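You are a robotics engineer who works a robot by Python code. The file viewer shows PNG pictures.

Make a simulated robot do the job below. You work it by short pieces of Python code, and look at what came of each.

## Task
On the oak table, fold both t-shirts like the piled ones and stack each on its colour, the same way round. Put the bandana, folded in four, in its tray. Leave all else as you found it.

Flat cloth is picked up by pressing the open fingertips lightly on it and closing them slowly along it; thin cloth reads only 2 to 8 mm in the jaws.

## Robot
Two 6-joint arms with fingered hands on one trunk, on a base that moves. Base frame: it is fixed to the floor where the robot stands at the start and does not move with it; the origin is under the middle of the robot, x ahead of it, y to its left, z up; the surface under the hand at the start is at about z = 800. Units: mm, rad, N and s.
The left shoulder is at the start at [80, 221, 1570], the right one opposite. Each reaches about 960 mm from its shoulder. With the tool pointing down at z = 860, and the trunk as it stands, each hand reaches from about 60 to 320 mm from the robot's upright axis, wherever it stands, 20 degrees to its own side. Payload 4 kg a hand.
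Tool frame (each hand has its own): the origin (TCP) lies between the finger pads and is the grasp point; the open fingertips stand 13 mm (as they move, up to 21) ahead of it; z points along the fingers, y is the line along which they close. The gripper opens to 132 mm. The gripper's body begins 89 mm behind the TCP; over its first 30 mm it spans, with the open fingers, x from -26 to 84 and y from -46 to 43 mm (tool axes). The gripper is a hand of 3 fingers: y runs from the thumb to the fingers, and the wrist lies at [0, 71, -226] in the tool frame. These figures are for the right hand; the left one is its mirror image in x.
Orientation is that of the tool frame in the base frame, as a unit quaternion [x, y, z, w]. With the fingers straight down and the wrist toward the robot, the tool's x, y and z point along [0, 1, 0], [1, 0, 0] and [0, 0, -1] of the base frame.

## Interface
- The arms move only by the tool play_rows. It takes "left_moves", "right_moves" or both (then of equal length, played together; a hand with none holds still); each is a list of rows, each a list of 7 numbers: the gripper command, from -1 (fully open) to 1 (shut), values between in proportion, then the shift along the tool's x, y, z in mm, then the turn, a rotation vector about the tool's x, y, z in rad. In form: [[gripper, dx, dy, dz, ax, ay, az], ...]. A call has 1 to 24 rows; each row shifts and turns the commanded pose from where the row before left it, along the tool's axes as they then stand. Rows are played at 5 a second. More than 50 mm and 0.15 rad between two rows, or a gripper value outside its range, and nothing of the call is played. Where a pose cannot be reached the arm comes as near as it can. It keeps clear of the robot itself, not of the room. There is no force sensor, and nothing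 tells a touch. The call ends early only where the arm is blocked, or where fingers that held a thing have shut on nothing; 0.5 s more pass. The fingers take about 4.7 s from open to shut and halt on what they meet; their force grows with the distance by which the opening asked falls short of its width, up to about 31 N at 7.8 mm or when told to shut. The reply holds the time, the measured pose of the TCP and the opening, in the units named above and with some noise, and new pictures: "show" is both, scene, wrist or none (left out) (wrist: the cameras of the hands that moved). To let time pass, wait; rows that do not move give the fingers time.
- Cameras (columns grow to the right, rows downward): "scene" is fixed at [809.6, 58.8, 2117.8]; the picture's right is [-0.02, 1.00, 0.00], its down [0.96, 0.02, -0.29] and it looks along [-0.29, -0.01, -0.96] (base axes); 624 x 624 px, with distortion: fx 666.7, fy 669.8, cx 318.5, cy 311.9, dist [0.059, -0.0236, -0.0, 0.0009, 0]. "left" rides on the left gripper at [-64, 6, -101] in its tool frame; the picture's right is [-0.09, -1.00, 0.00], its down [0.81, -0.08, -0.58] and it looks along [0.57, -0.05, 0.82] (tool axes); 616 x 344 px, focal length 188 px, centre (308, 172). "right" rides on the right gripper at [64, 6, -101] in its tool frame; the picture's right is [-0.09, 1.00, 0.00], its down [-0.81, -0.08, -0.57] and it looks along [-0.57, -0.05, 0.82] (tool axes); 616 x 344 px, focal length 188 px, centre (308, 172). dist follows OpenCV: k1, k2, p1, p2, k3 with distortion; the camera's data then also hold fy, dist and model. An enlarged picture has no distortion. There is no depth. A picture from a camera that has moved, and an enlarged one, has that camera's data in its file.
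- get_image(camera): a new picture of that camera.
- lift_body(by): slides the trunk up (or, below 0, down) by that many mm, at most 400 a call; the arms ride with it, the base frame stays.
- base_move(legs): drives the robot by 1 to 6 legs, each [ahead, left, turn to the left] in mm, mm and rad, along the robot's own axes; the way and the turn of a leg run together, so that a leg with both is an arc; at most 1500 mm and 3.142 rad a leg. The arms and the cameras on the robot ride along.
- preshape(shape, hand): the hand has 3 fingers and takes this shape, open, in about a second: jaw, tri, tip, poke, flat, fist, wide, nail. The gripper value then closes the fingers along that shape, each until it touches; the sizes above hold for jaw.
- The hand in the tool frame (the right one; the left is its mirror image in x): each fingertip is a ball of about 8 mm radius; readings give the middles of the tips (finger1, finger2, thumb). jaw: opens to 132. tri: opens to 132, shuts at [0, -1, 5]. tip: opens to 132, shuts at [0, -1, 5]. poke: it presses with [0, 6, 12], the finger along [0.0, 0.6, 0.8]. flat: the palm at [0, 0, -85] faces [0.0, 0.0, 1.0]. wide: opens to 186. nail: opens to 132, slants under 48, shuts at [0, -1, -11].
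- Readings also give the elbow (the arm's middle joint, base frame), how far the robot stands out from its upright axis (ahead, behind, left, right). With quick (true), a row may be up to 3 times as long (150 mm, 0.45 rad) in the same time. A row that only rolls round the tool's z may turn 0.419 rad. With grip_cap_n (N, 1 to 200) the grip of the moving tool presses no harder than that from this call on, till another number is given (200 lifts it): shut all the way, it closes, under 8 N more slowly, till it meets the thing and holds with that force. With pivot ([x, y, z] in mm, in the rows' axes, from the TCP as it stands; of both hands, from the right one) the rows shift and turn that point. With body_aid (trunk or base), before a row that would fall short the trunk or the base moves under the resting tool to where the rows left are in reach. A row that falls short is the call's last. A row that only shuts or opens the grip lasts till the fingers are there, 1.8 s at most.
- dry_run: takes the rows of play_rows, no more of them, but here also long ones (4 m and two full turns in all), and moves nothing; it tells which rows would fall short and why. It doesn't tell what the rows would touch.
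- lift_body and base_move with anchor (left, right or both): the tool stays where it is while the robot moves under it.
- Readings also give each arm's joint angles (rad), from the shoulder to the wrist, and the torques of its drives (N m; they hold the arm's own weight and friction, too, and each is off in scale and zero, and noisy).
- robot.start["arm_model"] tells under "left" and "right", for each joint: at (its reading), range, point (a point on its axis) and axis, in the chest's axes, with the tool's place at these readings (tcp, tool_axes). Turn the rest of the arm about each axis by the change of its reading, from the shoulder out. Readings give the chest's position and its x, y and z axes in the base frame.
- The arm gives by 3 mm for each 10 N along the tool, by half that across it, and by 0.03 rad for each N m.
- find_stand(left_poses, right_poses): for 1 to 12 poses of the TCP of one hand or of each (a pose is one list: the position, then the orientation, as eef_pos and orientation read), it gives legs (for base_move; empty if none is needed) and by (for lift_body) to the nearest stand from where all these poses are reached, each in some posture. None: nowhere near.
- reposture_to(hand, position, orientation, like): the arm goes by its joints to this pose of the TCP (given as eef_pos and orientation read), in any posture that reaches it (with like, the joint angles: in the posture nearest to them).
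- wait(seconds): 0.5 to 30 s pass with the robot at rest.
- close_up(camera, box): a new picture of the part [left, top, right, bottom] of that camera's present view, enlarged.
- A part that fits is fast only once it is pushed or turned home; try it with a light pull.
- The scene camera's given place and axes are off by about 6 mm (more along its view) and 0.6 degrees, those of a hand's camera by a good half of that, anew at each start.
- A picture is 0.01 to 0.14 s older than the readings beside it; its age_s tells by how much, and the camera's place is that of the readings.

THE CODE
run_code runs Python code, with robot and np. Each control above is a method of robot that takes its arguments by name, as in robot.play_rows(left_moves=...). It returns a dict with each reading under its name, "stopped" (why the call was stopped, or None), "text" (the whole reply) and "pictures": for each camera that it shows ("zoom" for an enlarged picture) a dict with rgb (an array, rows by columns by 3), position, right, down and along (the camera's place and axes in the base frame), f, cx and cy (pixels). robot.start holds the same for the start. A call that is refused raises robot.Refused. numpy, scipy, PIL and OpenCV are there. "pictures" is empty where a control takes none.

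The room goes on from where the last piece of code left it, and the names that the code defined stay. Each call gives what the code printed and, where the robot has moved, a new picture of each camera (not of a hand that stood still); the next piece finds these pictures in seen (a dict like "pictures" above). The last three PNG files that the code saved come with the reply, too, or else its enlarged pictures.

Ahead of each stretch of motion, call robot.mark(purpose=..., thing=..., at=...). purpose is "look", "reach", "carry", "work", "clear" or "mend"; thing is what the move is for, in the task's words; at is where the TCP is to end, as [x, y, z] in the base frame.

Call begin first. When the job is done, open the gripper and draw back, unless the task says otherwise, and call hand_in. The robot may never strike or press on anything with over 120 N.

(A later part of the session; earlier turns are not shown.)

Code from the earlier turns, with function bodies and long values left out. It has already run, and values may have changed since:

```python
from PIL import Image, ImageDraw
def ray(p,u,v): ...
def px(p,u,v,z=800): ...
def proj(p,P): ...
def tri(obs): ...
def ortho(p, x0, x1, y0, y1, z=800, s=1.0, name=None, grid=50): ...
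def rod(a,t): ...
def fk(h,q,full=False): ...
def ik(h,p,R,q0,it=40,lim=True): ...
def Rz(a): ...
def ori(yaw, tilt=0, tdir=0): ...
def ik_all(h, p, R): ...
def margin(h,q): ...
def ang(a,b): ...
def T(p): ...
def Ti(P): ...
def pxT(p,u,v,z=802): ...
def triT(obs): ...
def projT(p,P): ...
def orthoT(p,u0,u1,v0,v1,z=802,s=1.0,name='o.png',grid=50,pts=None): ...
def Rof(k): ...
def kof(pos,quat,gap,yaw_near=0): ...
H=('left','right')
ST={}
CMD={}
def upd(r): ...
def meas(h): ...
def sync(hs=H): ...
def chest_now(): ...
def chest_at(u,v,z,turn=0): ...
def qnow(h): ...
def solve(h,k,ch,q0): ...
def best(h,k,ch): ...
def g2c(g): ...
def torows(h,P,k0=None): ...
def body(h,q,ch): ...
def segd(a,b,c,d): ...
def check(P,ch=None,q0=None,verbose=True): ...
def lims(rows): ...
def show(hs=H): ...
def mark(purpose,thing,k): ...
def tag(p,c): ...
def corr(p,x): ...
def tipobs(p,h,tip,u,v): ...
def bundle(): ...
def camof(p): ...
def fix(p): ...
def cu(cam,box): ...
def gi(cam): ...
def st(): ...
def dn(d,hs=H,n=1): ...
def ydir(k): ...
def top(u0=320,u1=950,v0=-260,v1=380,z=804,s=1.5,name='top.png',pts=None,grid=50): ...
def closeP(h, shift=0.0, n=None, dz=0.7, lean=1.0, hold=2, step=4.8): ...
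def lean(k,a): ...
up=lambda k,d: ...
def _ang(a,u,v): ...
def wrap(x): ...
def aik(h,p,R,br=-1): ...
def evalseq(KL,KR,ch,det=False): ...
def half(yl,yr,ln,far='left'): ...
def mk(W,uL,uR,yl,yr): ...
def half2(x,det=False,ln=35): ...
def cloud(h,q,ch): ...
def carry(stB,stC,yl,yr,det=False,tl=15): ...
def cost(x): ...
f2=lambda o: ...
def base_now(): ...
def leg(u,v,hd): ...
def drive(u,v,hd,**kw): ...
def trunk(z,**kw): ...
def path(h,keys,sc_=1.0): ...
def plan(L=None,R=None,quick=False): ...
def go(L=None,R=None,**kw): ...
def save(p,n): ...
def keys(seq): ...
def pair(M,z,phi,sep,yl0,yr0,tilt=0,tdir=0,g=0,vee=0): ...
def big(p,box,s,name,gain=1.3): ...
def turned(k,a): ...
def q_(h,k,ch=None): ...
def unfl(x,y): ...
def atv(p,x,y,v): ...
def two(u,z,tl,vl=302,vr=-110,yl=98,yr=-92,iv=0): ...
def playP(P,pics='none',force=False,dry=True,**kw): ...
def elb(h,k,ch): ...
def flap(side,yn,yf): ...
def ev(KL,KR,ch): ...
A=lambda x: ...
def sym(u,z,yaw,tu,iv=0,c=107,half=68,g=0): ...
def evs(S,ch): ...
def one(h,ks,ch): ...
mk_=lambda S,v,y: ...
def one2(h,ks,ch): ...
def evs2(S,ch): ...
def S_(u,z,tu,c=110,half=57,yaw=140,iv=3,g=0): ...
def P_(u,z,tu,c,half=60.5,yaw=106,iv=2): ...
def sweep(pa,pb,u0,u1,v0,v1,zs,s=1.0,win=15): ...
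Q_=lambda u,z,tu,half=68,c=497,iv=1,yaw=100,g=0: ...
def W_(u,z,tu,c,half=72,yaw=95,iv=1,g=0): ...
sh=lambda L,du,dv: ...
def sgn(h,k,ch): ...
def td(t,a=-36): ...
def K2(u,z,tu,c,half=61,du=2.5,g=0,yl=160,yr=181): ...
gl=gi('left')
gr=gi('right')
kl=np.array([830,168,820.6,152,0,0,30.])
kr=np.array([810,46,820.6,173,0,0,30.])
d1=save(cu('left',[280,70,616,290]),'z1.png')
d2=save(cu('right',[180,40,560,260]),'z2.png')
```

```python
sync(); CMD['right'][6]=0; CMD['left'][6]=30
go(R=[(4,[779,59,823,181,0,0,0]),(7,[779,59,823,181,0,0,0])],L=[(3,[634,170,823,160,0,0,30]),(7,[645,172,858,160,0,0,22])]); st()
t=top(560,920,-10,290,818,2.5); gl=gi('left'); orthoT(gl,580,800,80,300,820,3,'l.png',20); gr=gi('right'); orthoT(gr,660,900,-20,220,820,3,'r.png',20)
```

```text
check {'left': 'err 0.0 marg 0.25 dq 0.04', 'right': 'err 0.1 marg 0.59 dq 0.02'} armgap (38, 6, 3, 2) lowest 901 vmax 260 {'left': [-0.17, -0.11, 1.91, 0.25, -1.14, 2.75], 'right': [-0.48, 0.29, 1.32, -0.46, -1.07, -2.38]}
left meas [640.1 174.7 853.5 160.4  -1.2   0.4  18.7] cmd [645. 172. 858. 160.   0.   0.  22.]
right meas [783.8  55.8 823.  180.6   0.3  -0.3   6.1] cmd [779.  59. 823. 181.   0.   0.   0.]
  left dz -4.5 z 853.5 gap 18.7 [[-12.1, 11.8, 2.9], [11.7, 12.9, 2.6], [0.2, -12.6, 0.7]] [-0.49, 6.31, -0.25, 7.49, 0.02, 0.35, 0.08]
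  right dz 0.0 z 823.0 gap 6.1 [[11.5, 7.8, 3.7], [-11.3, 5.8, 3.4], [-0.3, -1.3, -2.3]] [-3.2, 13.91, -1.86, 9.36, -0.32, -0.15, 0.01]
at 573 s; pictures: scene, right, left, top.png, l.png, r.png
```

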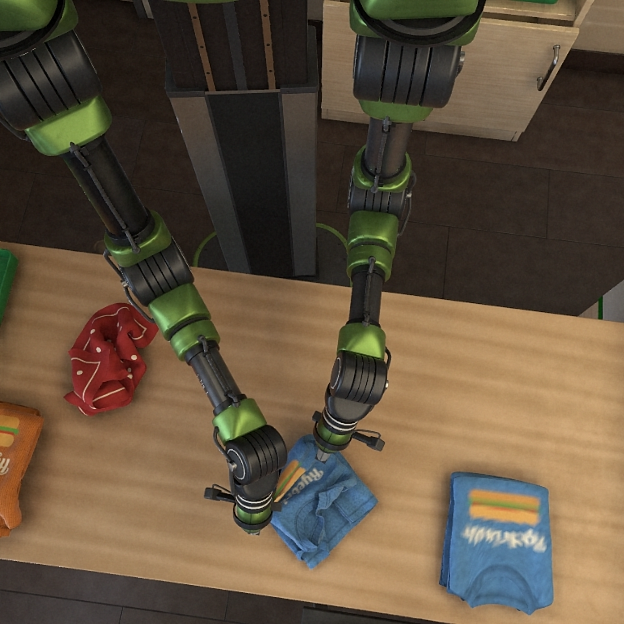

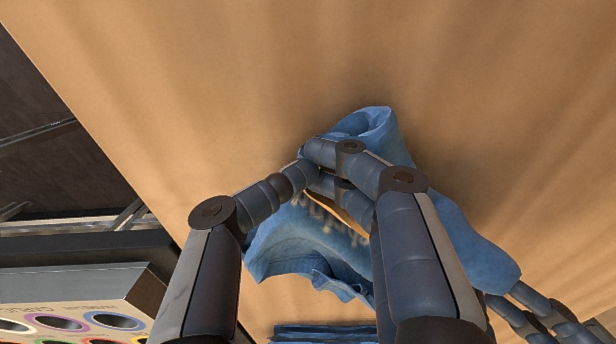

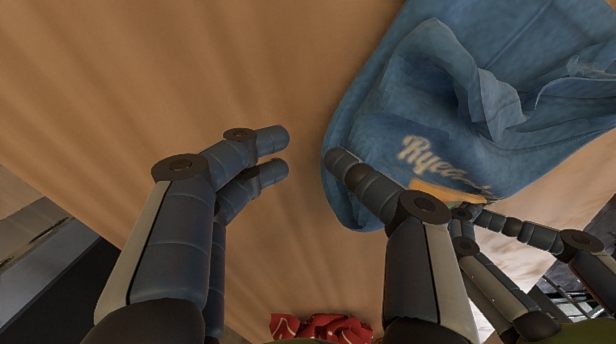

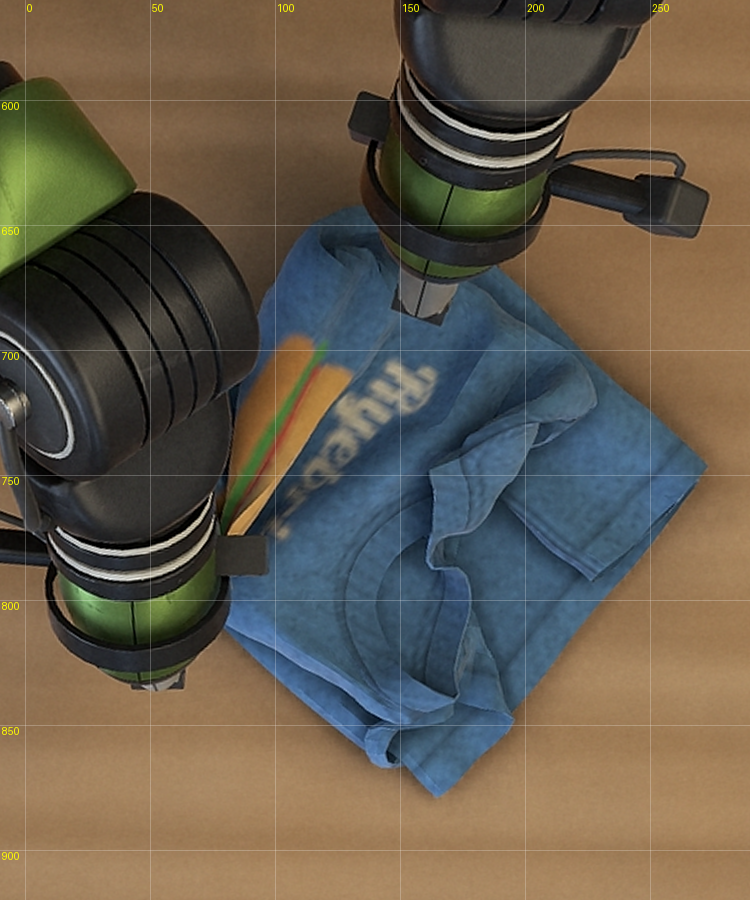

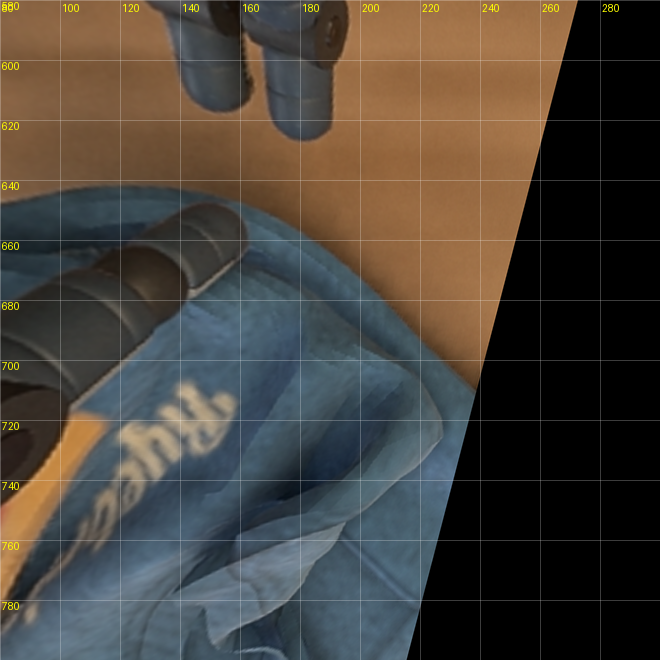

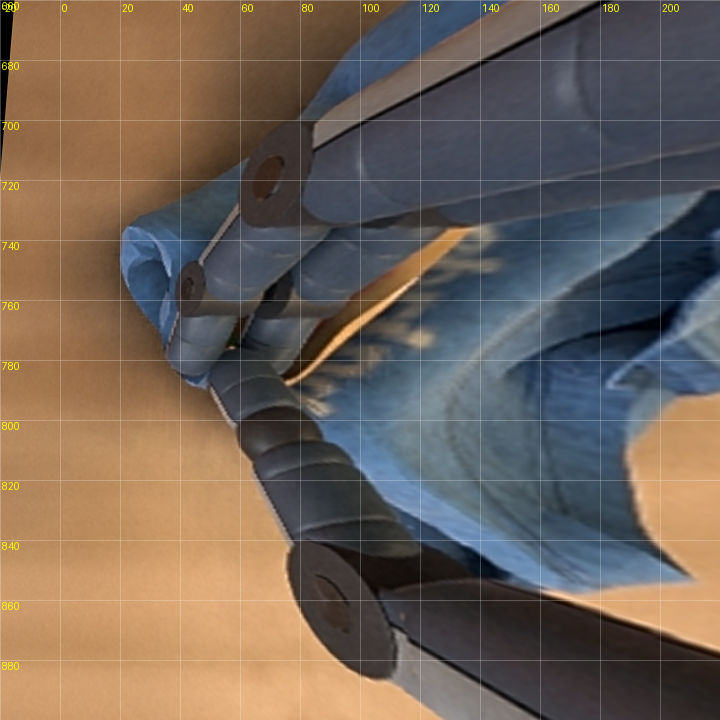

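```python
sync(); CMD['right'][6]=0; CMD['left'][6]=22
go(L=[(5,[676,158,858,164,0,0,0]),(7,[681,156,850,165,0,0,0]),(10,[682,156,826,165,0,0,0]),(12,[682,156,817.5,165,0,0,0])],R=[(3,[783,57,828,183,0,0,0]),(8,[774,75,827,196,0,0,0]),(10,[774,75,824,198,0,0,0]),(12,[774,75,818,198,0,0,0])]); st()
def slide(C,ph,yl,yr,z=(817.5,818),half=61.3):
    e=np.array([-np.sin(np.radians(ph)),np.cos(np.radians(ph))]); return np.r_[np.array(C)+e*half,z[0],yl,0,0,0],np.r_[np.array(C)-e*half,z[1],yr,0,0,0]
seq=[(7,slide((660,105),32,154,188)),(14,slide((575,105),12,143,177)),(22,slide((490,112),-1.4,136,170))]
P=plan(*keys(seq)); ok,q,d=check(P)
```

```text
check {'left': 'err 0.1 marg 0.10 dq 0.03', 'right': 'err 0.1 marg 0.28 dq 0.06'} armgap (16, 6, 3, 2) lowest 897 vmax 258 {'left': [-0.23, -0.03, 1.7, 0.16, -1.0, 2.89], 'right': [-0.47, 0.28, 1.32, -0.27, -0.95, -2.71]}
left meas [682.2 156.1 820.7 164.8   0.1   0.1   0. ] cmd [682.  156.  817.5 165.    0.    0.    0. ]
right meas [773.8  75.  819.9 197.9   0.3  -0.    5.8] cmd [774.  75. 818. 198.   0.   0.   0.]
  left dz 3.2 z 820.7 gap 0.0 [[-12.1, -0.2, 1.4], [12.8, -0.9, 2.1], [-0.5, 1.8, -1.1]] [-0.29, 5.41, -0.41, 3.92, 0.19, 0.14, 0.06]
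  right dz 1.9 z 819.9 gap 5.8 [[11.8, 6.8, 3.6], [-11.3, 5.8, 3.4], [-0.3, -1.3, -2.3]] [-3.75, 12.46, -2.6, 7.35, 0.35, -0.1, 0.12]
check {'left': 'err 0.0 marg 0.15 dq 0.04', 'right': 'err 0.0 marg 0.32 dq 0.06'} armgap (26, 0, 3, 3) lowest 897 vmax 284 {'left': [-0.03, -0.49, 2.08, 0.58, -1.2, 2.11], 'right': [-1.08, -0.16, 1.84, -0.69, -1.57, -1.74]}
at 576 s; pictures: scene, right, left
```

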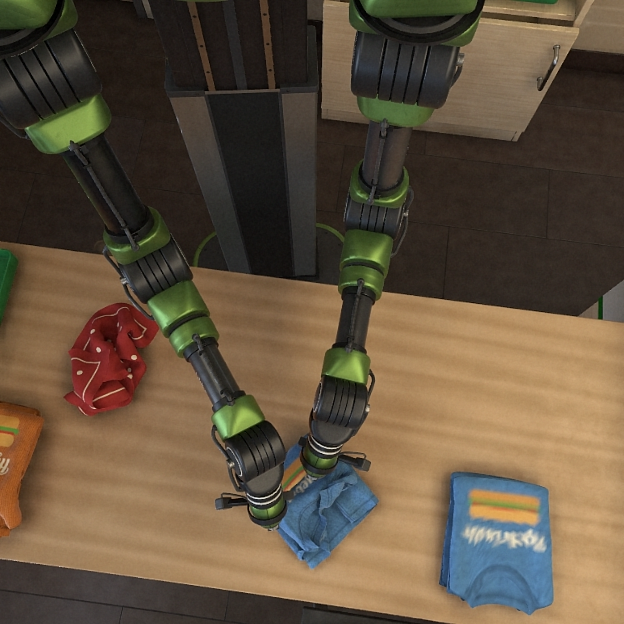

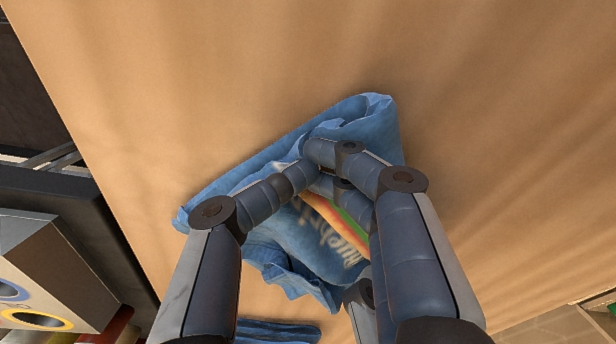

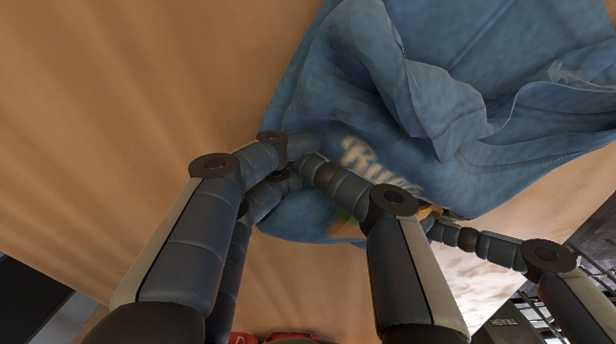

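```python
mark('carry','blue t-shirt',[490,497,820])
playP(P); st()
t=top(400,760,-30,250,818,2.5); d1=save(cu('left',[230,40,616,290]),'z1.png'); d2=save(cu('right',[0,40,380,290]),'z2.png')
for v in (330,350,370):
  for hd in (0,10,20):
    c_=chest_at(205,v,1420,hd)
    f=lambda L,y:round(one('left',mk_(L,557,y),c_),2); g=lambda L,y:round(one('right',mk_(L,435,y),c_),2)
    print(v,hd,'press',f([(490,818,0)],136),g([(490,818,0)],170),'hem',[f([(630,816,0),(700,890,0),(865,858,0)],y) for y in (150,160,170)],[g([(630,816,0),(700,890,0),(865,858,0)],y) for y in (170,180,190)])
```

```text
check {'left': 'err 0.0 marg 0.15 dq 0.04', 'right': 'err 0.0 marg 0.32 dq 0.06'} armgap (26, 0, 3, 3) lowest 897 vmax 284 {'left': [-0.03, -0.49, 2.08, 0.58, -1.2, 2.11], 'right': [-1.08, -0.16, 1.84, -0.69, -1.57, -1.74]}
left meas [493.  171.8 820.4 136.3   0.4   0.1   0. ] cmd [491.5 173.3 817.5 136.    0.    0.    0. ]
right meas [489.4  50.4 819.7 170.3   0.4   0.2   5.8] cmd [488.5  50.7 818.  170.    0.    0.    0. ]
  left dz 2.9 z 820.4 gap 0.0 [[-11.6, -0.9, 1.0], [12.2, -3.1, 1.9], [-0.5, 1.8, -1.1]] [0.37, -3.54, -0.3, 4.81, 0.02, -0.34, 0.11]
  right dz 1.7 z 819.7 gap 5.8 [[11.8, 6.8, 3.6], [-12.2, 5.4, 3.8], [0.1, 0.2, -2.3]] [-3.94, 1.63, -1.56, 6.83, 0.57, -0.77, 0.02]
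330 0 press -0.03 0.4 hem [np.float64(0.27), np.float64(0.27), np.float64(0.09)] [np.float64(0.22), np.float64(0.26), np.float64(0.29)]
330 10 press 0.24 0.43 hem [np.float64(0.4), np.float64(0.27), np.float64(0.06)] [np.float64(0.4), np.float64(0.43), np.float64(0.34)]
330 20 press 0.37 0.38 hem [np.float64(0.29), np.float64(0.26), np.float64(0.05)] [np.float64(0.45), np.float64(0.45), np.float64(0.31)]
350 0 press 0.07 0.44 hem [np.float64(0.28), np.float64(0.24), np.float64(0.04)] [np.float64(0.28), np.float64(0.31), np.float64(0.32)]
350 10 press 0.31 0.44 hem [np.float64(0.4), np.float64(0.22), np.float64(0.01)] [np.float64(0.44), np.float64(0.45), np.float64(0.3)]
350 20 press 0.42 0.39 hem [np.float64(0.29), np.float64(0.21), np.float64(0.01)] [np.float64(0.44), np.float64(0.44), np.float64(0.27)]
370 0 press 0.18 0.47 hem [np.float64(0.3), np.float64(0.19), np.float64(-0.02)] [np.float64(0.32), np.float64(0.35), np.float64(0.27)]
370 10 press 0.39 0.46 hem [np.float64(0.36), np.float64(0.16), np.float64(-0.05)] [np.float64(0.45), np.float64(0.45), np.float64(0.25)]
370 20 press 0.47 0.41 hem [np.float64(0.29), np.float64(0.17), np.float64(-0.05)] [np.float64(0.44), np.float64(0.44), np.float64(0.22)]
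at 581 s; pictures: scene, right, left, top.png, z1.png, z2.png
```

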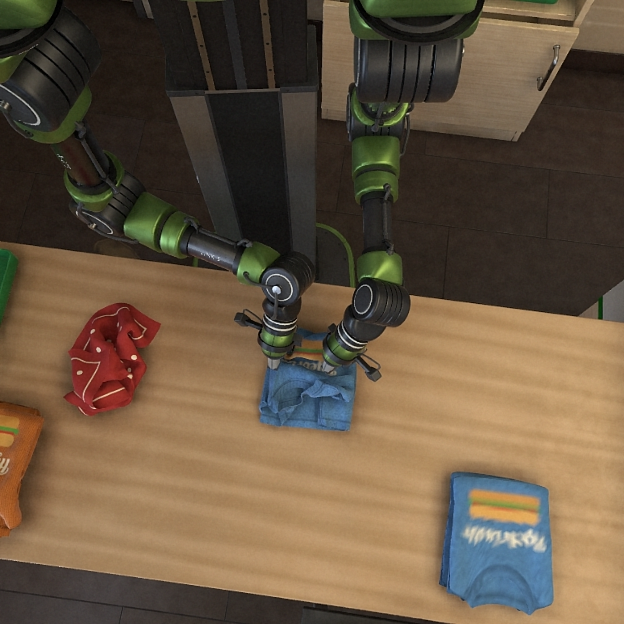

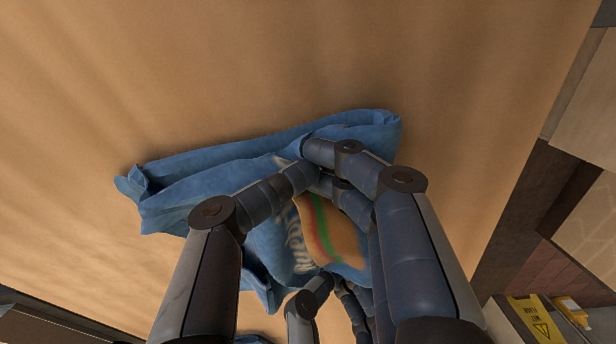

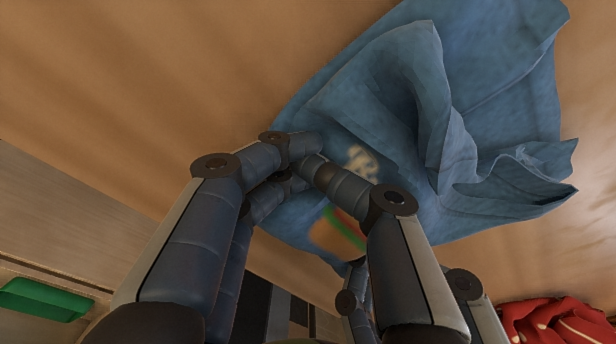

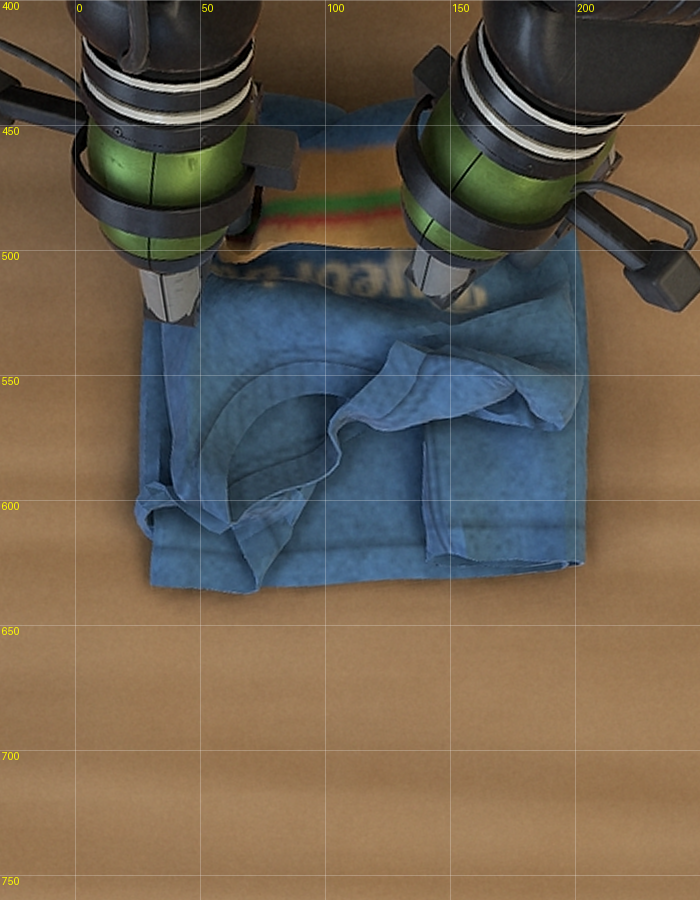

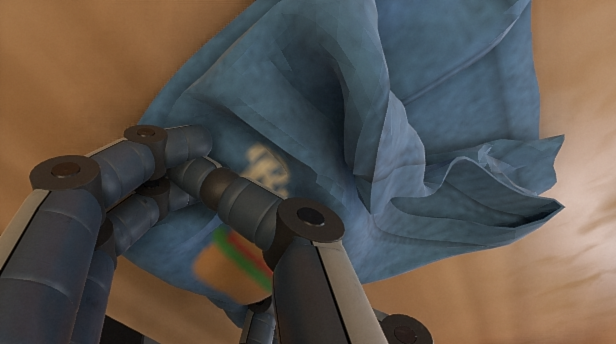

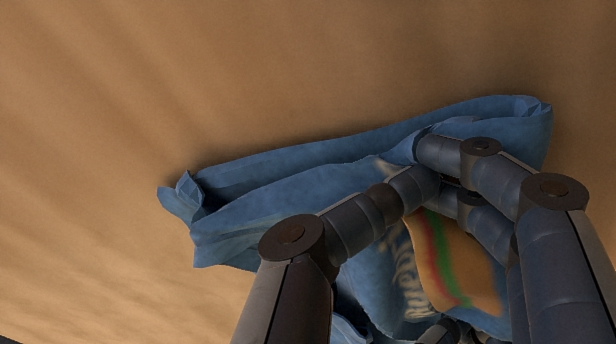

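```python
u0,v0,h0=base_now(); zl,zr=CMD['left'][2],CMD['right'][2]
KEEP={h:CMD[h].copy() for h in H}; M0={h:meas(h) for h in H}
drive(u0-2,v0+381,h0)
for h in H:
    CMD[h][2]=KEEP[h][2]+(CMD[h][2]-M0[h][2])*0; CMD[h][6]=0
st()
t=top(400,760,360,640,818,2.5); d1=save(cu('left',[230,40,616,290]),'z1.png'); d2=save(cu('right',[0,40,380,290]),'z2.png')
```

```text
base [209.2 344.3  10.4] None
left meas [492.6 557.  820.2 136.3   0.2   0.2   0. ] cmd [492.6 557.  820.2 136.3   0.2   0.2   0. ]
right meas [488.6 435.7 819.6 169.8   0.2   0.1   5.8] cmd [488.6 435.7 819.6 169.8   0.2   0.1   0. ]
  left dz 2.7 z 820.2 gap 0.0 [[-11.6, -0.9, 1.0], [12.2, -3.1, 1.9], [-0.5, 1.8, -1.1]] [-0.43, -2.0, -0.42, 4.61, 0.47, -0.11, 0.19]
  right dz 1.6 z 819.6 gap 5.8 [[11.8, 6.8, 3.6], [-12.2, 5.4, 3.8], [0.1, 0.2, -2.3]] [-3.49, 2.55, -1.33, 6.87, -0.09, -1.0, -0.06]
at 584 s; pictures: scene, right, left, top.png, z1.png, z2.png
```

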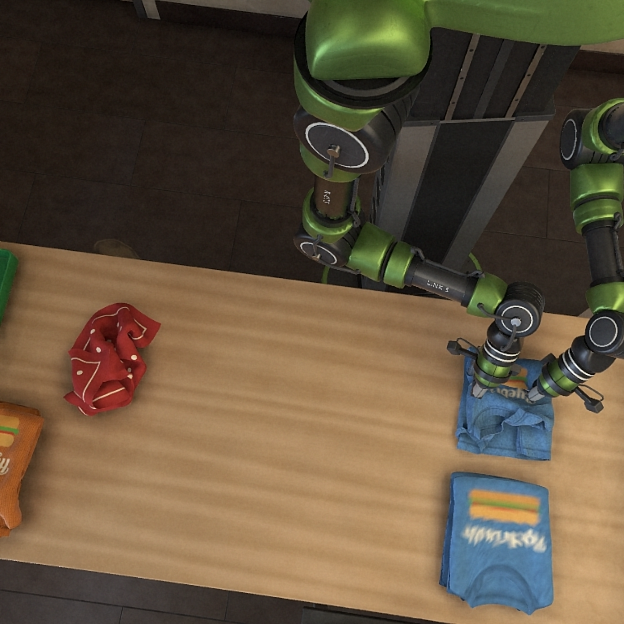

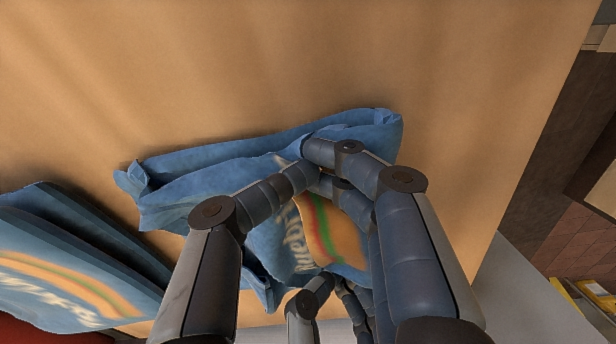

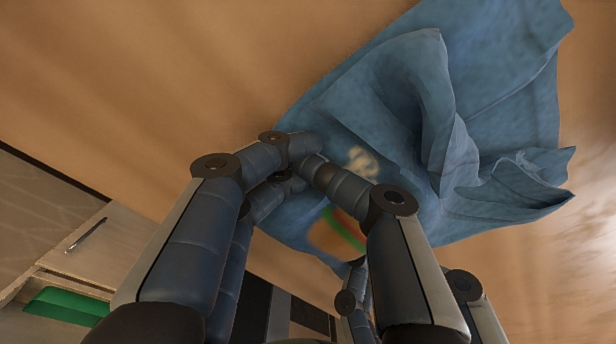

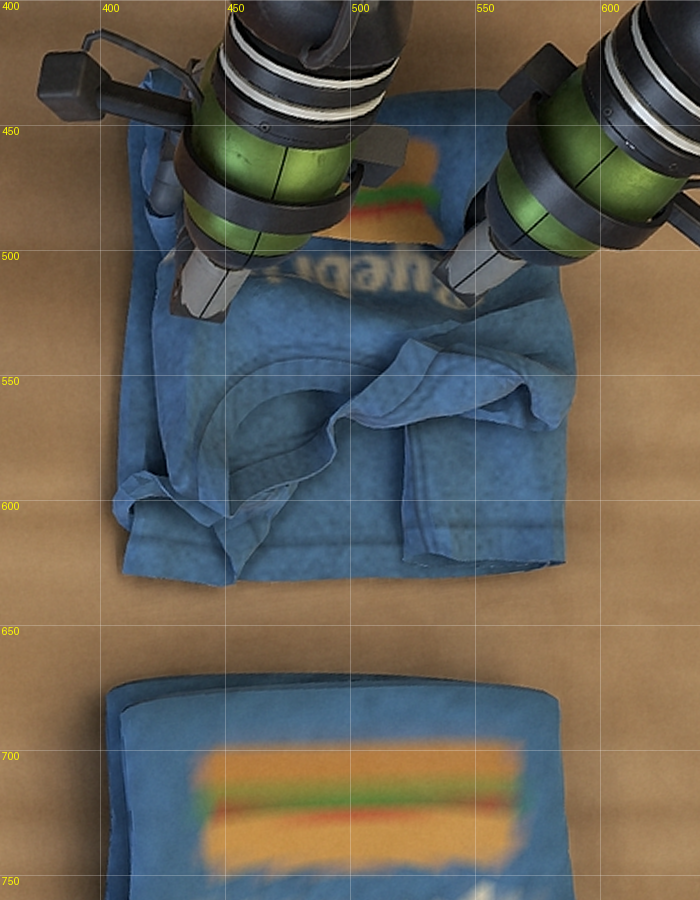

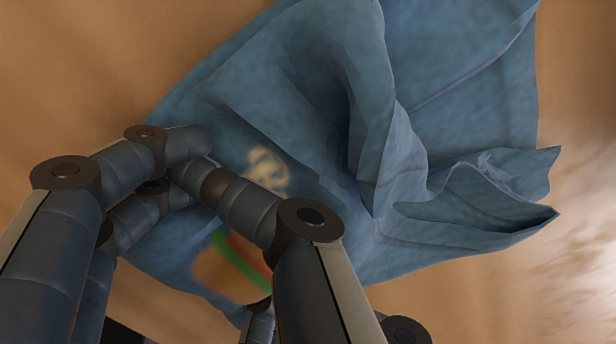

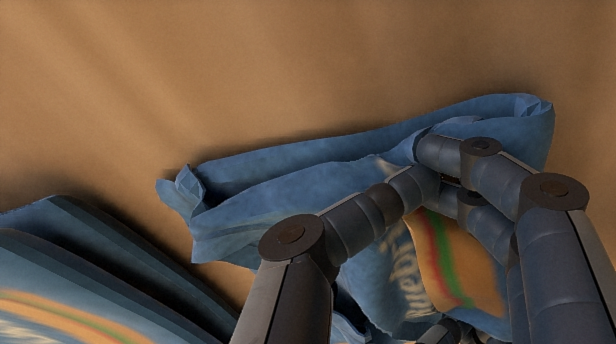

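```python
mark('reach','blue t-shirt',[608,566,850])
go(L=[(3,[492,557,835,137,0,0,0]),(7,[510,560,890,145,0,0,10]),(15,[610,566,885,160,0,0,16]),(19,[612,566,852,160,0,0,16])],
   R=[(4,[489,435,826,170,0,0,18]),(8,[505,434,892,173,0,0,18]),(15,[620,432,895,181,0,0,14]),(19,[622,431,872,181,0,0,14])])
gl=cu('left',[190,60,430,230]); gr=cu('right',[190,60,430,230]); save(gl,'z1.png'); save(gr,'z2.png')
orthoT(gr,550,680,380,510,806,5,'r.png',10); orthoT(gl,550,680,490,620,806,5,'l.png',10)
a=np.hstack([np.array(Image.open('r.png').convert('RGB')),np.array(Image.open('l.png').convert('RGB'))]); Image.fromarray(a).save('lr.png'); save(gl,'z1.png'); save(gr,'z2.png')
```

```text
check {'left': 'err 0.1 marg 0.26 dq 0.07', 'right': 'err 0.1 marg 0.33 dq 0.07'} armgap (29, 2, 3, 3) lowest 898 vmax 667 {'left': [-0.14, -0.2, 1.97, 0.28, -1.13, 2.71], 'right': [-0.71, -0.03, 1.86, -0.53, -1.38, -2.28]}
left meas [612.9 566.8 853.7 159.6  -0.   -0.2  15. ] cmd [612. 566. 852. 160.   0.   0.  16.]
right meas [622.5 431.8 873.2 181.   -0.2  -0.2  13.9] cmd [622. 431. 872. 181.   0.   0.  14.]
at 588 s; pictures: scene, right, left, lr.png, z1.png, z2.png
```

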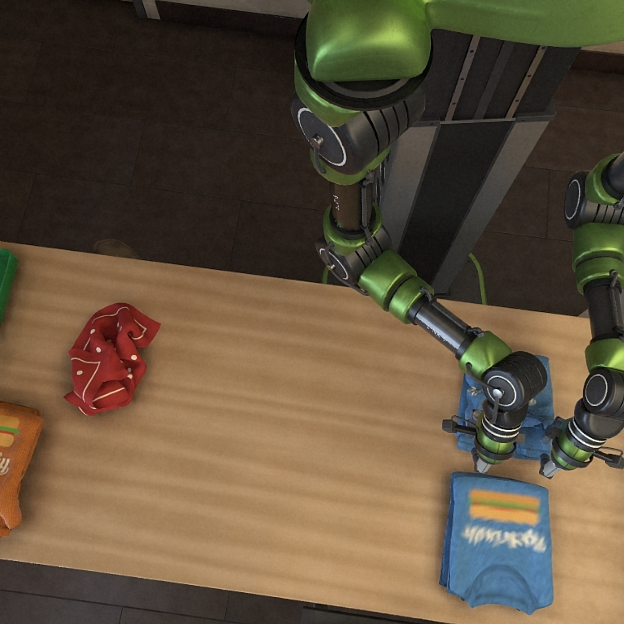

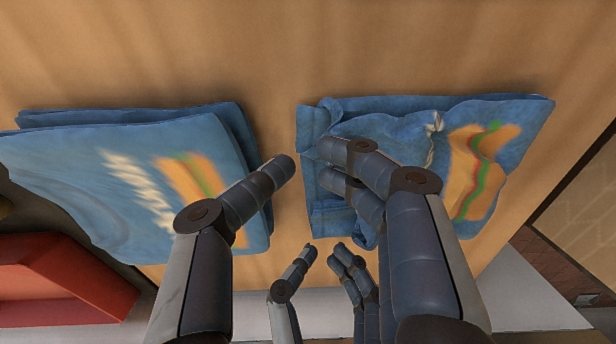

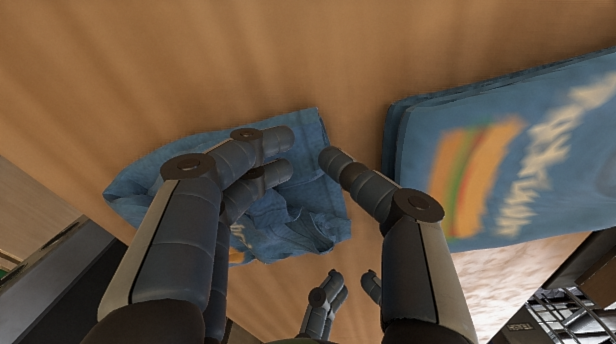

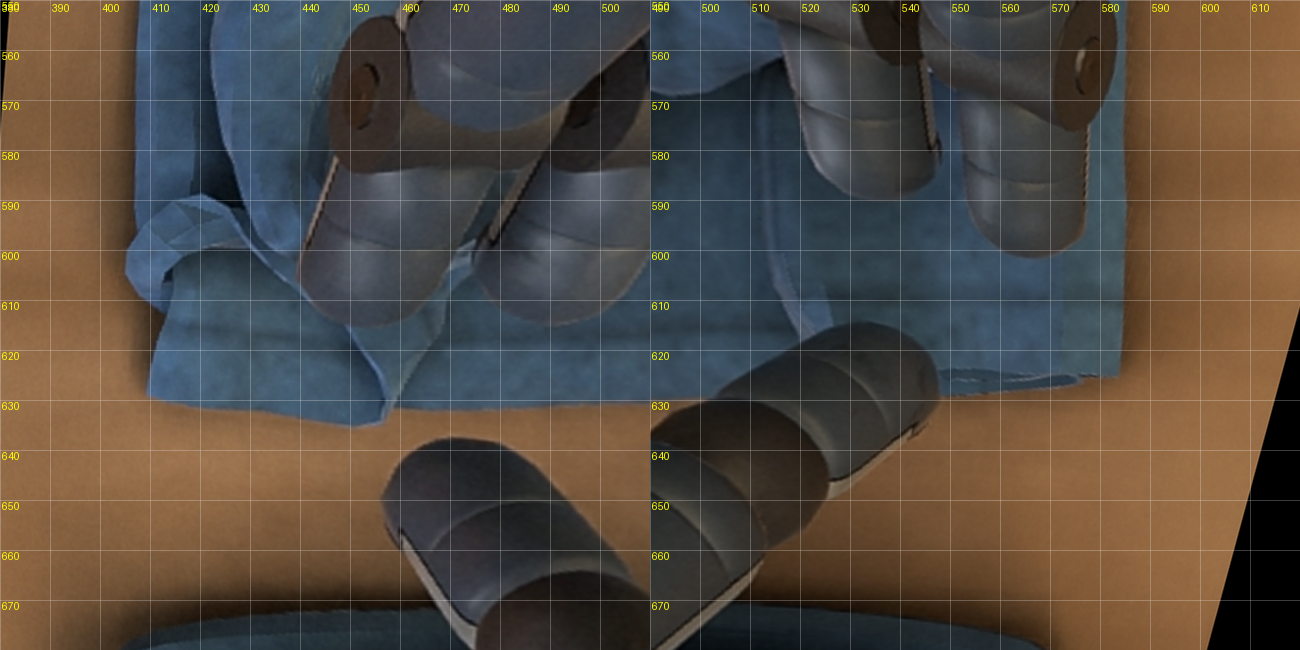

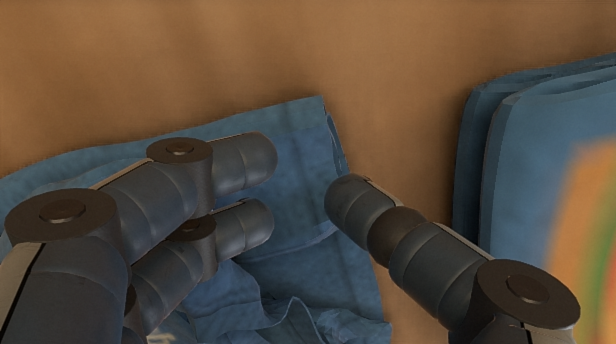

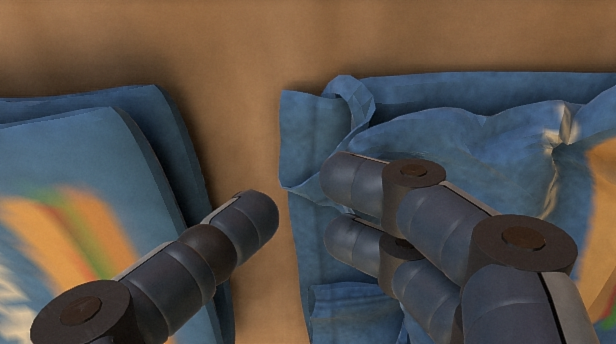

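```python
kl=lean([605,562,815.3,160,0,0,19],1.5); kr=lean([611,433,814.8,181,0,0,16],1.5)
go(L=[(3,up(kl,10)),(5,kl)],R=[(3,up(kr,14)+[5,0,0,0,0,0,0]),(5,kr)]); st()
playP({'left':closeP('left',8,n=5,dz=-0.5,lean=0,hold=3),'right':closeP('right',6,n=4,dz=-0.5,lean=0,hold=4)}); print(ST['left_finger_gap'],ST['right_finger_gap'])
mark('carry','blue t-shirt',[856,497,860])
go(L=[(6,[612,563,868,160,0,0,0])],R=[(6,[618,432,868,181,0,0,0])]); print(ST['left_finger_gap'],ST['right_finger_gap'])
d1=save(cu('left',[90,60,430,290]),'z1.png'); d2=save(cu('right',[190,50,580,290]),'z2.png')
```

```text
check {'left': 'err 0.1 marg 0.28 dq 0.04', 'right': 'err 0.1 marg 0.66 dq 0.06'} armgap (28, 3, 2, 2) lowest 894 vmax 651 {'left': [-0.16, -0.21, 1.88, 0.26, -1.05, 2.71], 'right': [-0.73, -0.05, 1.72, -0.54, -1.26, -2.18]}
left meas [605.7 563.  818.6 159.9  -1.    0.4  18.4] cmd [605.  562.  815.3 160.   -1.4   0.5  19. ]
right meas [612.1 434.1 818.7 181.   -1.7  -0.   15.3] cmd [611.  433.  814.8 181.   -1.5  -0.   16. ]
  left dz 3.3 z 818.6 gap 18.4 [[-12.0, 17.3, 4.6], [11.9, 16.8, 4.2], [0.0, -18.1, 3.5]] [-0.07, 2.45, -0.44, 5.86, 0.11, 0.13, 0.04]
  right dz 3.9 z 818.7 gap 15.3 [[12.2, 14.4, 5.4], [-11.7, 13.9, 4.6], [-0.1, -17.3, 3.5]] [-2.87, 5.74, -1.81, 7.21, 0.26, -0.52, 0.0]
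check {'left': 'err 0.0 marg 0.30 dq 0.02', 'right': 'err 0.1 marg 0.74 dq 0.02'} armgap (29, 0, 2, 2) lowest 893 vmax 652 {'left': [-0.15, -0.23, 1.9, 0.27, -1.05, 2.7], 'right': [-0.74, -0.06, 1.73, -0.54, -1.27, -2.17]}
left meas [598.7 566.  816.8 159.9  -1.3   0.3   3.1] cmd [597.5 564.7 814.8 160.   -1.4   0.5   0. ]
right meas [605.9 434.1 815.8 181.   -1.7  -0.2   4.4] cmd [605.  432.9 814.3 181.   -1.5  -0.    0. ]
3.1 4.4
check {'left': 'err 0.1 marg 0.26 dq 0.02', 'right': 'err 0.1 marg 0.64 dq 0.02'} armgap (31, 0, 2, 2) lowest 902 vmax 651 {'left': [-0.15, -0.2, 2.02, 0.26, -1.17, 2.74], 'right': [-0.72, -0.04, 1.86, -0.53, -1.37, -2.26]}
STOPPED stopped in row 6 (right hand): the held thing left the tool; the commanded pose is now the measured one time_s: 594.0
left_eef_pos: [672.0, 490.8, 864.6]
left_orientation: [-0.525, 0.851, 0.001, -0.001]
left_finger_gap: 0.0
left_shape: jaw
left_fingertips: [[-12.6, 2.3, 5.0], [11.7, 3.0, 4.7], [0.1, -1.7, 0.6]]
left_joint angles: [-0.148, -0.215, 0.0, 2.026, 0.265, -1.166, 2.73]
left_joint torques: [-0.57, 4.78, -0.49, 7.57, 0.01, 0.38, 0.08]
left_elbow: [268.0, 548.0, 1046.0]
right_eef_pos: [662.4, 359.6, 863.9]
right_orientation: [-0.672, 0.741, 0.002, -0.001]
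right_finger_gap: 0.0
right_shape: jaw
right_fingertips: [[12.4, 3.6, 5.2], [-12.0, 3.8, 5.1], [0.0, -2.2, 2.1]]
right_joint angles: [-0.738, -0.047, 0.0, 1.862, -0.541, -1.37, -2.246]
right_joint torques: [-4.06, 8.18, -1.89, 9.59, -0.24, -0.3, 0.02]
right_elbow: [355.9, 119.0, 1044.0]
left joints allow a turn about the tool's z of: [1.396, -0.175]
right joints allow a turn about the tool's z of: [1.047, -0.524]
trunk travel left (down, up): [-673.0, 167.0]
robot x, y, heading: [247.4, 318.0, 0.066]
stands out: [490.0, 290.0, 300.0, 320.0]
chest position: [248.0, 319.1, 1420.5]
chest axes: [[0.9974, 0.0718, -0.0014], [-0.0718, 0.9974, -0.0003], [0.0013, 0.0004, 1.0]]
stopped in row 6 (right hand): the held thing left the tool; the commanded pose is now the measured one
left meas [611.1 564.8 864.6 159.9  -0.2   0.    0. ] cmd [611.1 564.8 864.6 159.9  -0.2   0.    0. ]
right meas [616.7 433.4 863.9 181.   -0.2   0.1   0. ] cmd [616.7 433.4 863.9 181.   -0.2   0.1   0. ]
Traceback (most recent call last):
  File "code203", line 5, in <module>
    go(L=[(6,[612,563,868,160,0,0,0])],R=[(6,[618,432,868,181,0,0,0])]); print(ST['left_finger_gap'],ST['right_finger_gap'])
    ~~^^^^^^^^^^^^^^^^^^^^^^^^^^^^^^^^^^^^^^^^^^^^^^^^^^^^^^^^^^^^^^^^^
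  File "code56", line 11, in go
    def go(L=None,R=None,**kw): return playP(plan(L,R,kw.get('quick',False)),**kw)
                                       ~~~~~^^^^^^^^^^^^^^^^^^^^^^^^^^^^^^^^^^^^^^
  File "code114", line 19, in playP
    print('STOPPED',r['stopped'],r['text']); sync(); show(P); raise Exception('stopped')
                                                              ^^^^^^^^^^^^^^^^^^^^^^^^^^
Exception: stopped
at 594 s; pictures: scene, right, left
```

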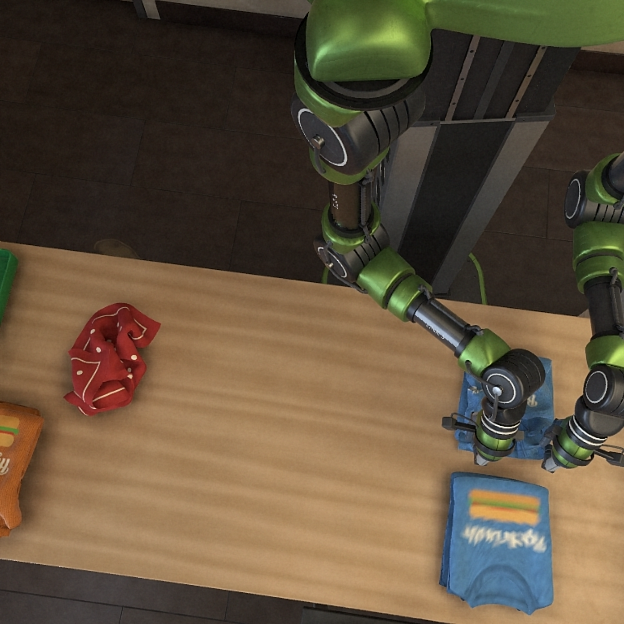

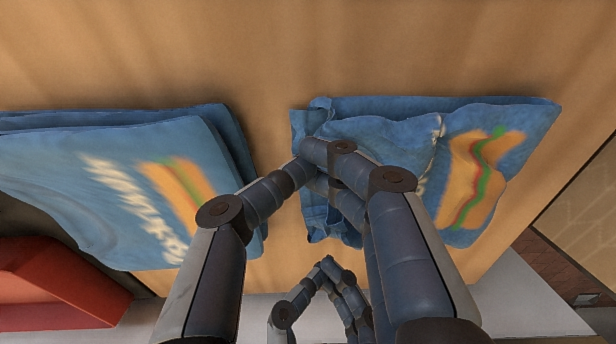

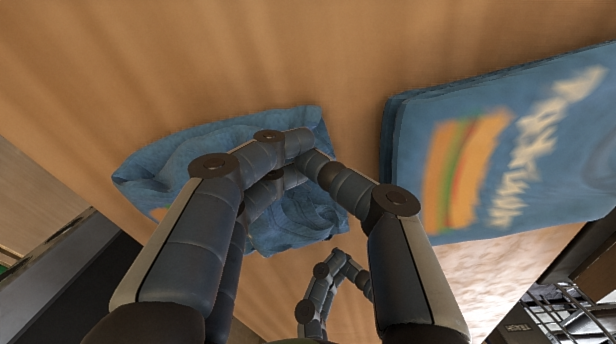

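```python
sync(); CMD['left'][6]=CMD['right'][6]=0
mark('mend','blue t-shirt',[602,563,815])
go(L=[(6,[606,563,852,160,0,0,25])],R=[(6,[612,433,860,181,0,0,24])])
gl=cu('left',[170,60,430,230]); gr=cu('right',[190,60,450,230])
orthoT(gr,550,680,380,510,806,5,'r.png',10); orthoT(gl,550,680,490,620,806,5,'l.png',10)
a=np.hstack([np.array(Image.open('r.png').convert('RGB')),np.array(Image.open('l.png').convert('RGB'))]); Image.fromarray(a).save('lr.png'); save(gl,'z1.png'); save(gr,'z2.png')
```

```text
check {'left': 'err 0.0 marg 0.27 dq 0.02', 'right': 'err 0.0 marg 0.64 dq 0.01'} armgap (32, 5, 2, 2) lowest 931 vmax 652 {'left': [-0.15, -0.22, 1.99, 0.27, -1.13, 2.72], 'right': [-0.74, -0.05, 1.85, -0.54, -1.36, -2.24]}
left meas [605.8 562.8 852.2 159.9  -0.2   0.   25.2] cmd [606. 563. 852. 160.   0.   0.  25.]
right meas [611.8 433.3 860.1 181.   -0.1   0.1  22.8] cmd [612. 433. 860. 181.   0.   0.  24.]
at 596 s; pictures: scene, right, left, lr.png, z1.png, z2.png
```

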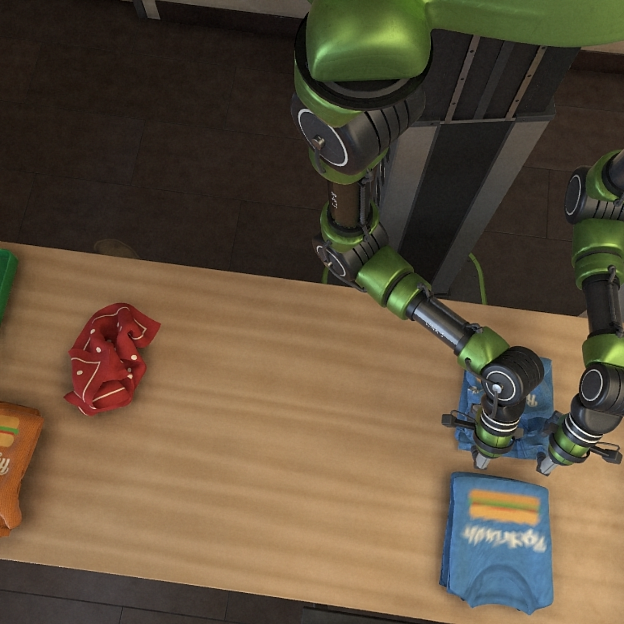

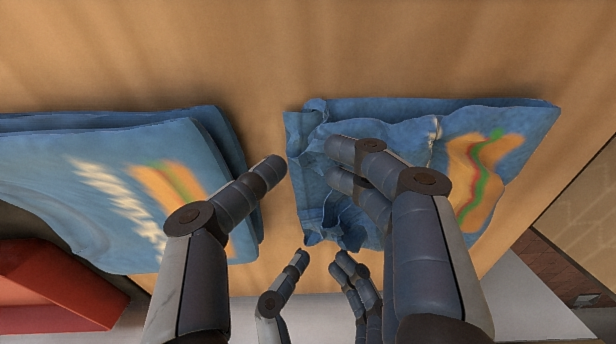

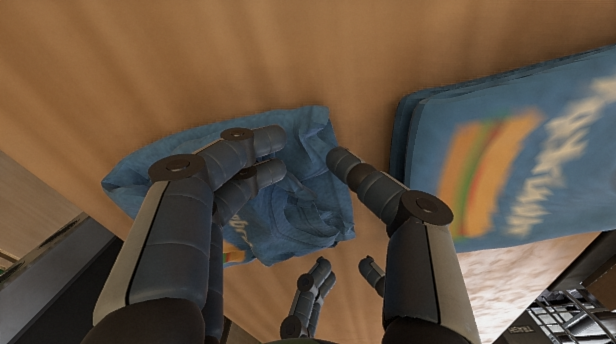

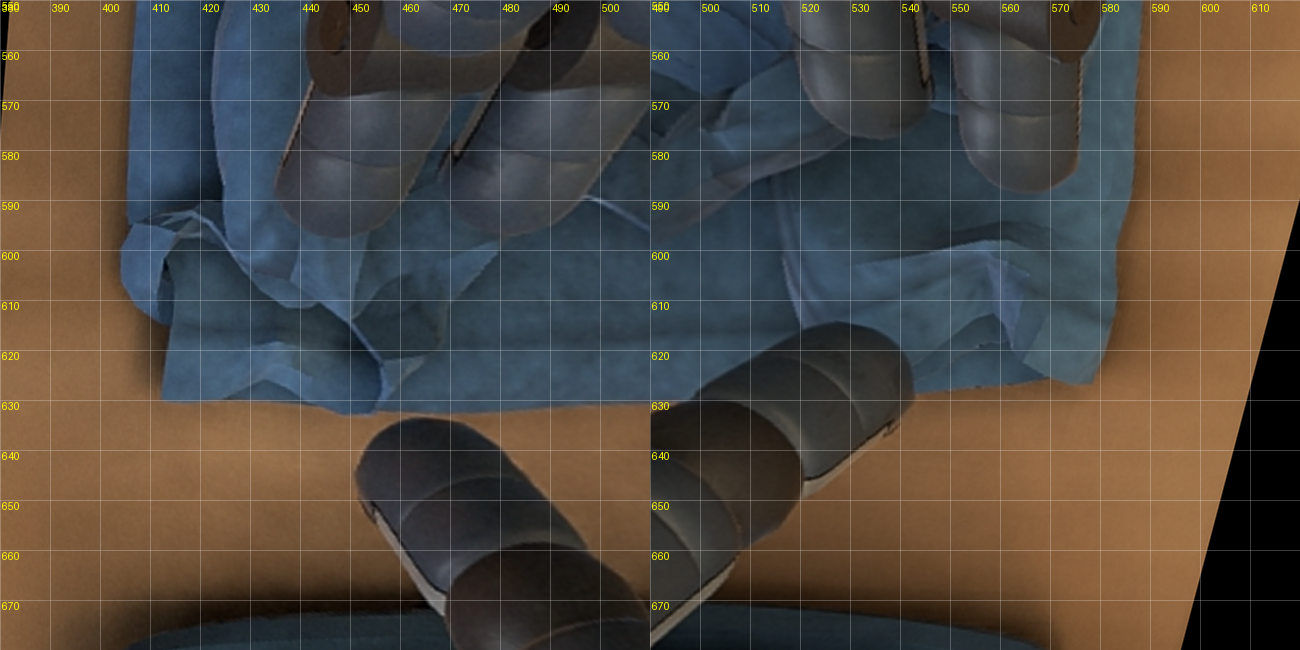

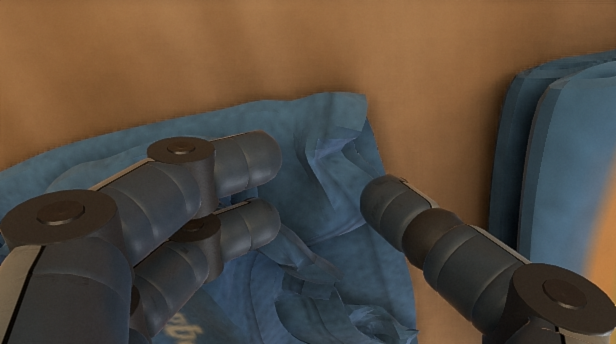

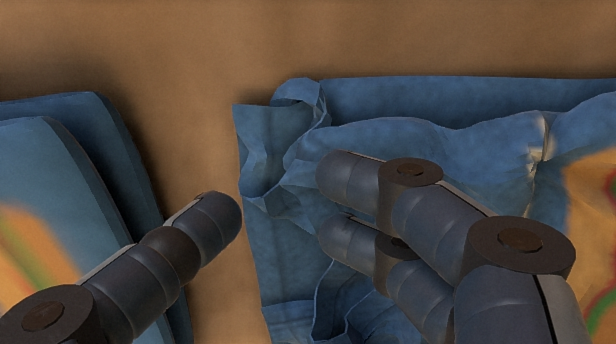

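```python
kl=lean([598,563,814.8,160,0,0,28],1.0); kr=lean([597,435,816,181,0,0,34],-3)
go(L=[(3,up(kl,10)),(5,kl)],R=[(3,up(kr,14)),(5,kr)]); st()
a=closeP('left',-18,n=7,dz=-1.0,lean=0,hold=4); b=closeP('right',-21,n=8,dz=-2.0,lean=0,hold=3)
playP({'left':a,'right':b}); st()
d1=save(cu('left',[170,60,430,230]),'z1.png'); d2=save(cu('right',[190,60,450,230]),'z2.png')
```

```text
check {'left': 'err 0.1 marg 0.28 dq 0.04', 'right': 'err 0.1 marg 0.68 dq 0.05'} armgap (30, 4, 2, 2) lowest 894 vmax 651 {'left': [-0.16, -0.24, 1.9, 0.27, -1.04, 2.7], 'right': [-0.8, -0.09, 1.75, -0.63, -1.25, -2.09]}
left meas [598.1 562.5 818.3 159.9  -0.7   0.5  27.9] cmd [598.  563.  814.8 160.   -0.9   0.3  28. ]
right meas [596.2 435.4 820.9 181.    2.7   0.3  33. ] cmd [597.  435.  816.  181.    3.    0.1  34. ]
  left dz 3.5 z 818.3 gap 27.9 [[-12.0, 21.8, 5.2], [12.1, 20.1, 4.9], [0.3, -23.2, 4.2]] [-0.2, 1.65, -0.31, 4.09, -0.02, -0.03, 0.08]
  right dz 4.9 z 820.9 gap 33.0 [[12.0, 24.5, 4.6], [-12.0, 23.0, 4.0], [-0.1, -26.4, 5.2]] [-2.97, 2.81, -2.41, 6.17, 0.15, -0.23, 0.17]
check {'left': 'err 0.1 marg 0.28 dq 0.03', 'right': 'err 0.0 marg 0.76 dq 0.03'} armgap (23, 10, 2, 2) lowest 893 vmax 649 {'left': [-0.18, -0.19, 1.85, 0.26, -1.03, 2.72], 'right': [-0.75, -0.06, 1.71, -0.62, -1.21, -2.13]}
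left meas [614.6 556.7 815.3 159.9  -0.7   0.6   8.2] cmd [614.9 556.8 813.8 160.   -0.9   0.3   0. ]
right meas [616.3 436.4 817.5 181.    2.7   0.3   9.5] cmd [618.  435.4 814.  181.    3.    0.1   0. ]
  left dz 1.5 z 815.3 gap 8.2 [[-11.9, 6.8, 2.6], [12.1, 6.7, 2.5], [-0.1, -1.6, -1.5]] [-0.54, 3.84, -0.35, 5.92, 0.16, 0.51, 0.08]
  right dz 3.5 z 817.5 gap 9.5 [[12.1, 4.7, 1.9], [-11.6, 8.7, 2.8], [0.1, -2.9, -1.2]] [-1.83, 5.26, -2.37, 5.69, -0.14, -0.26, 0.16]
at 600 s; pictures: scene, right, left, z1.png, z2.png
```

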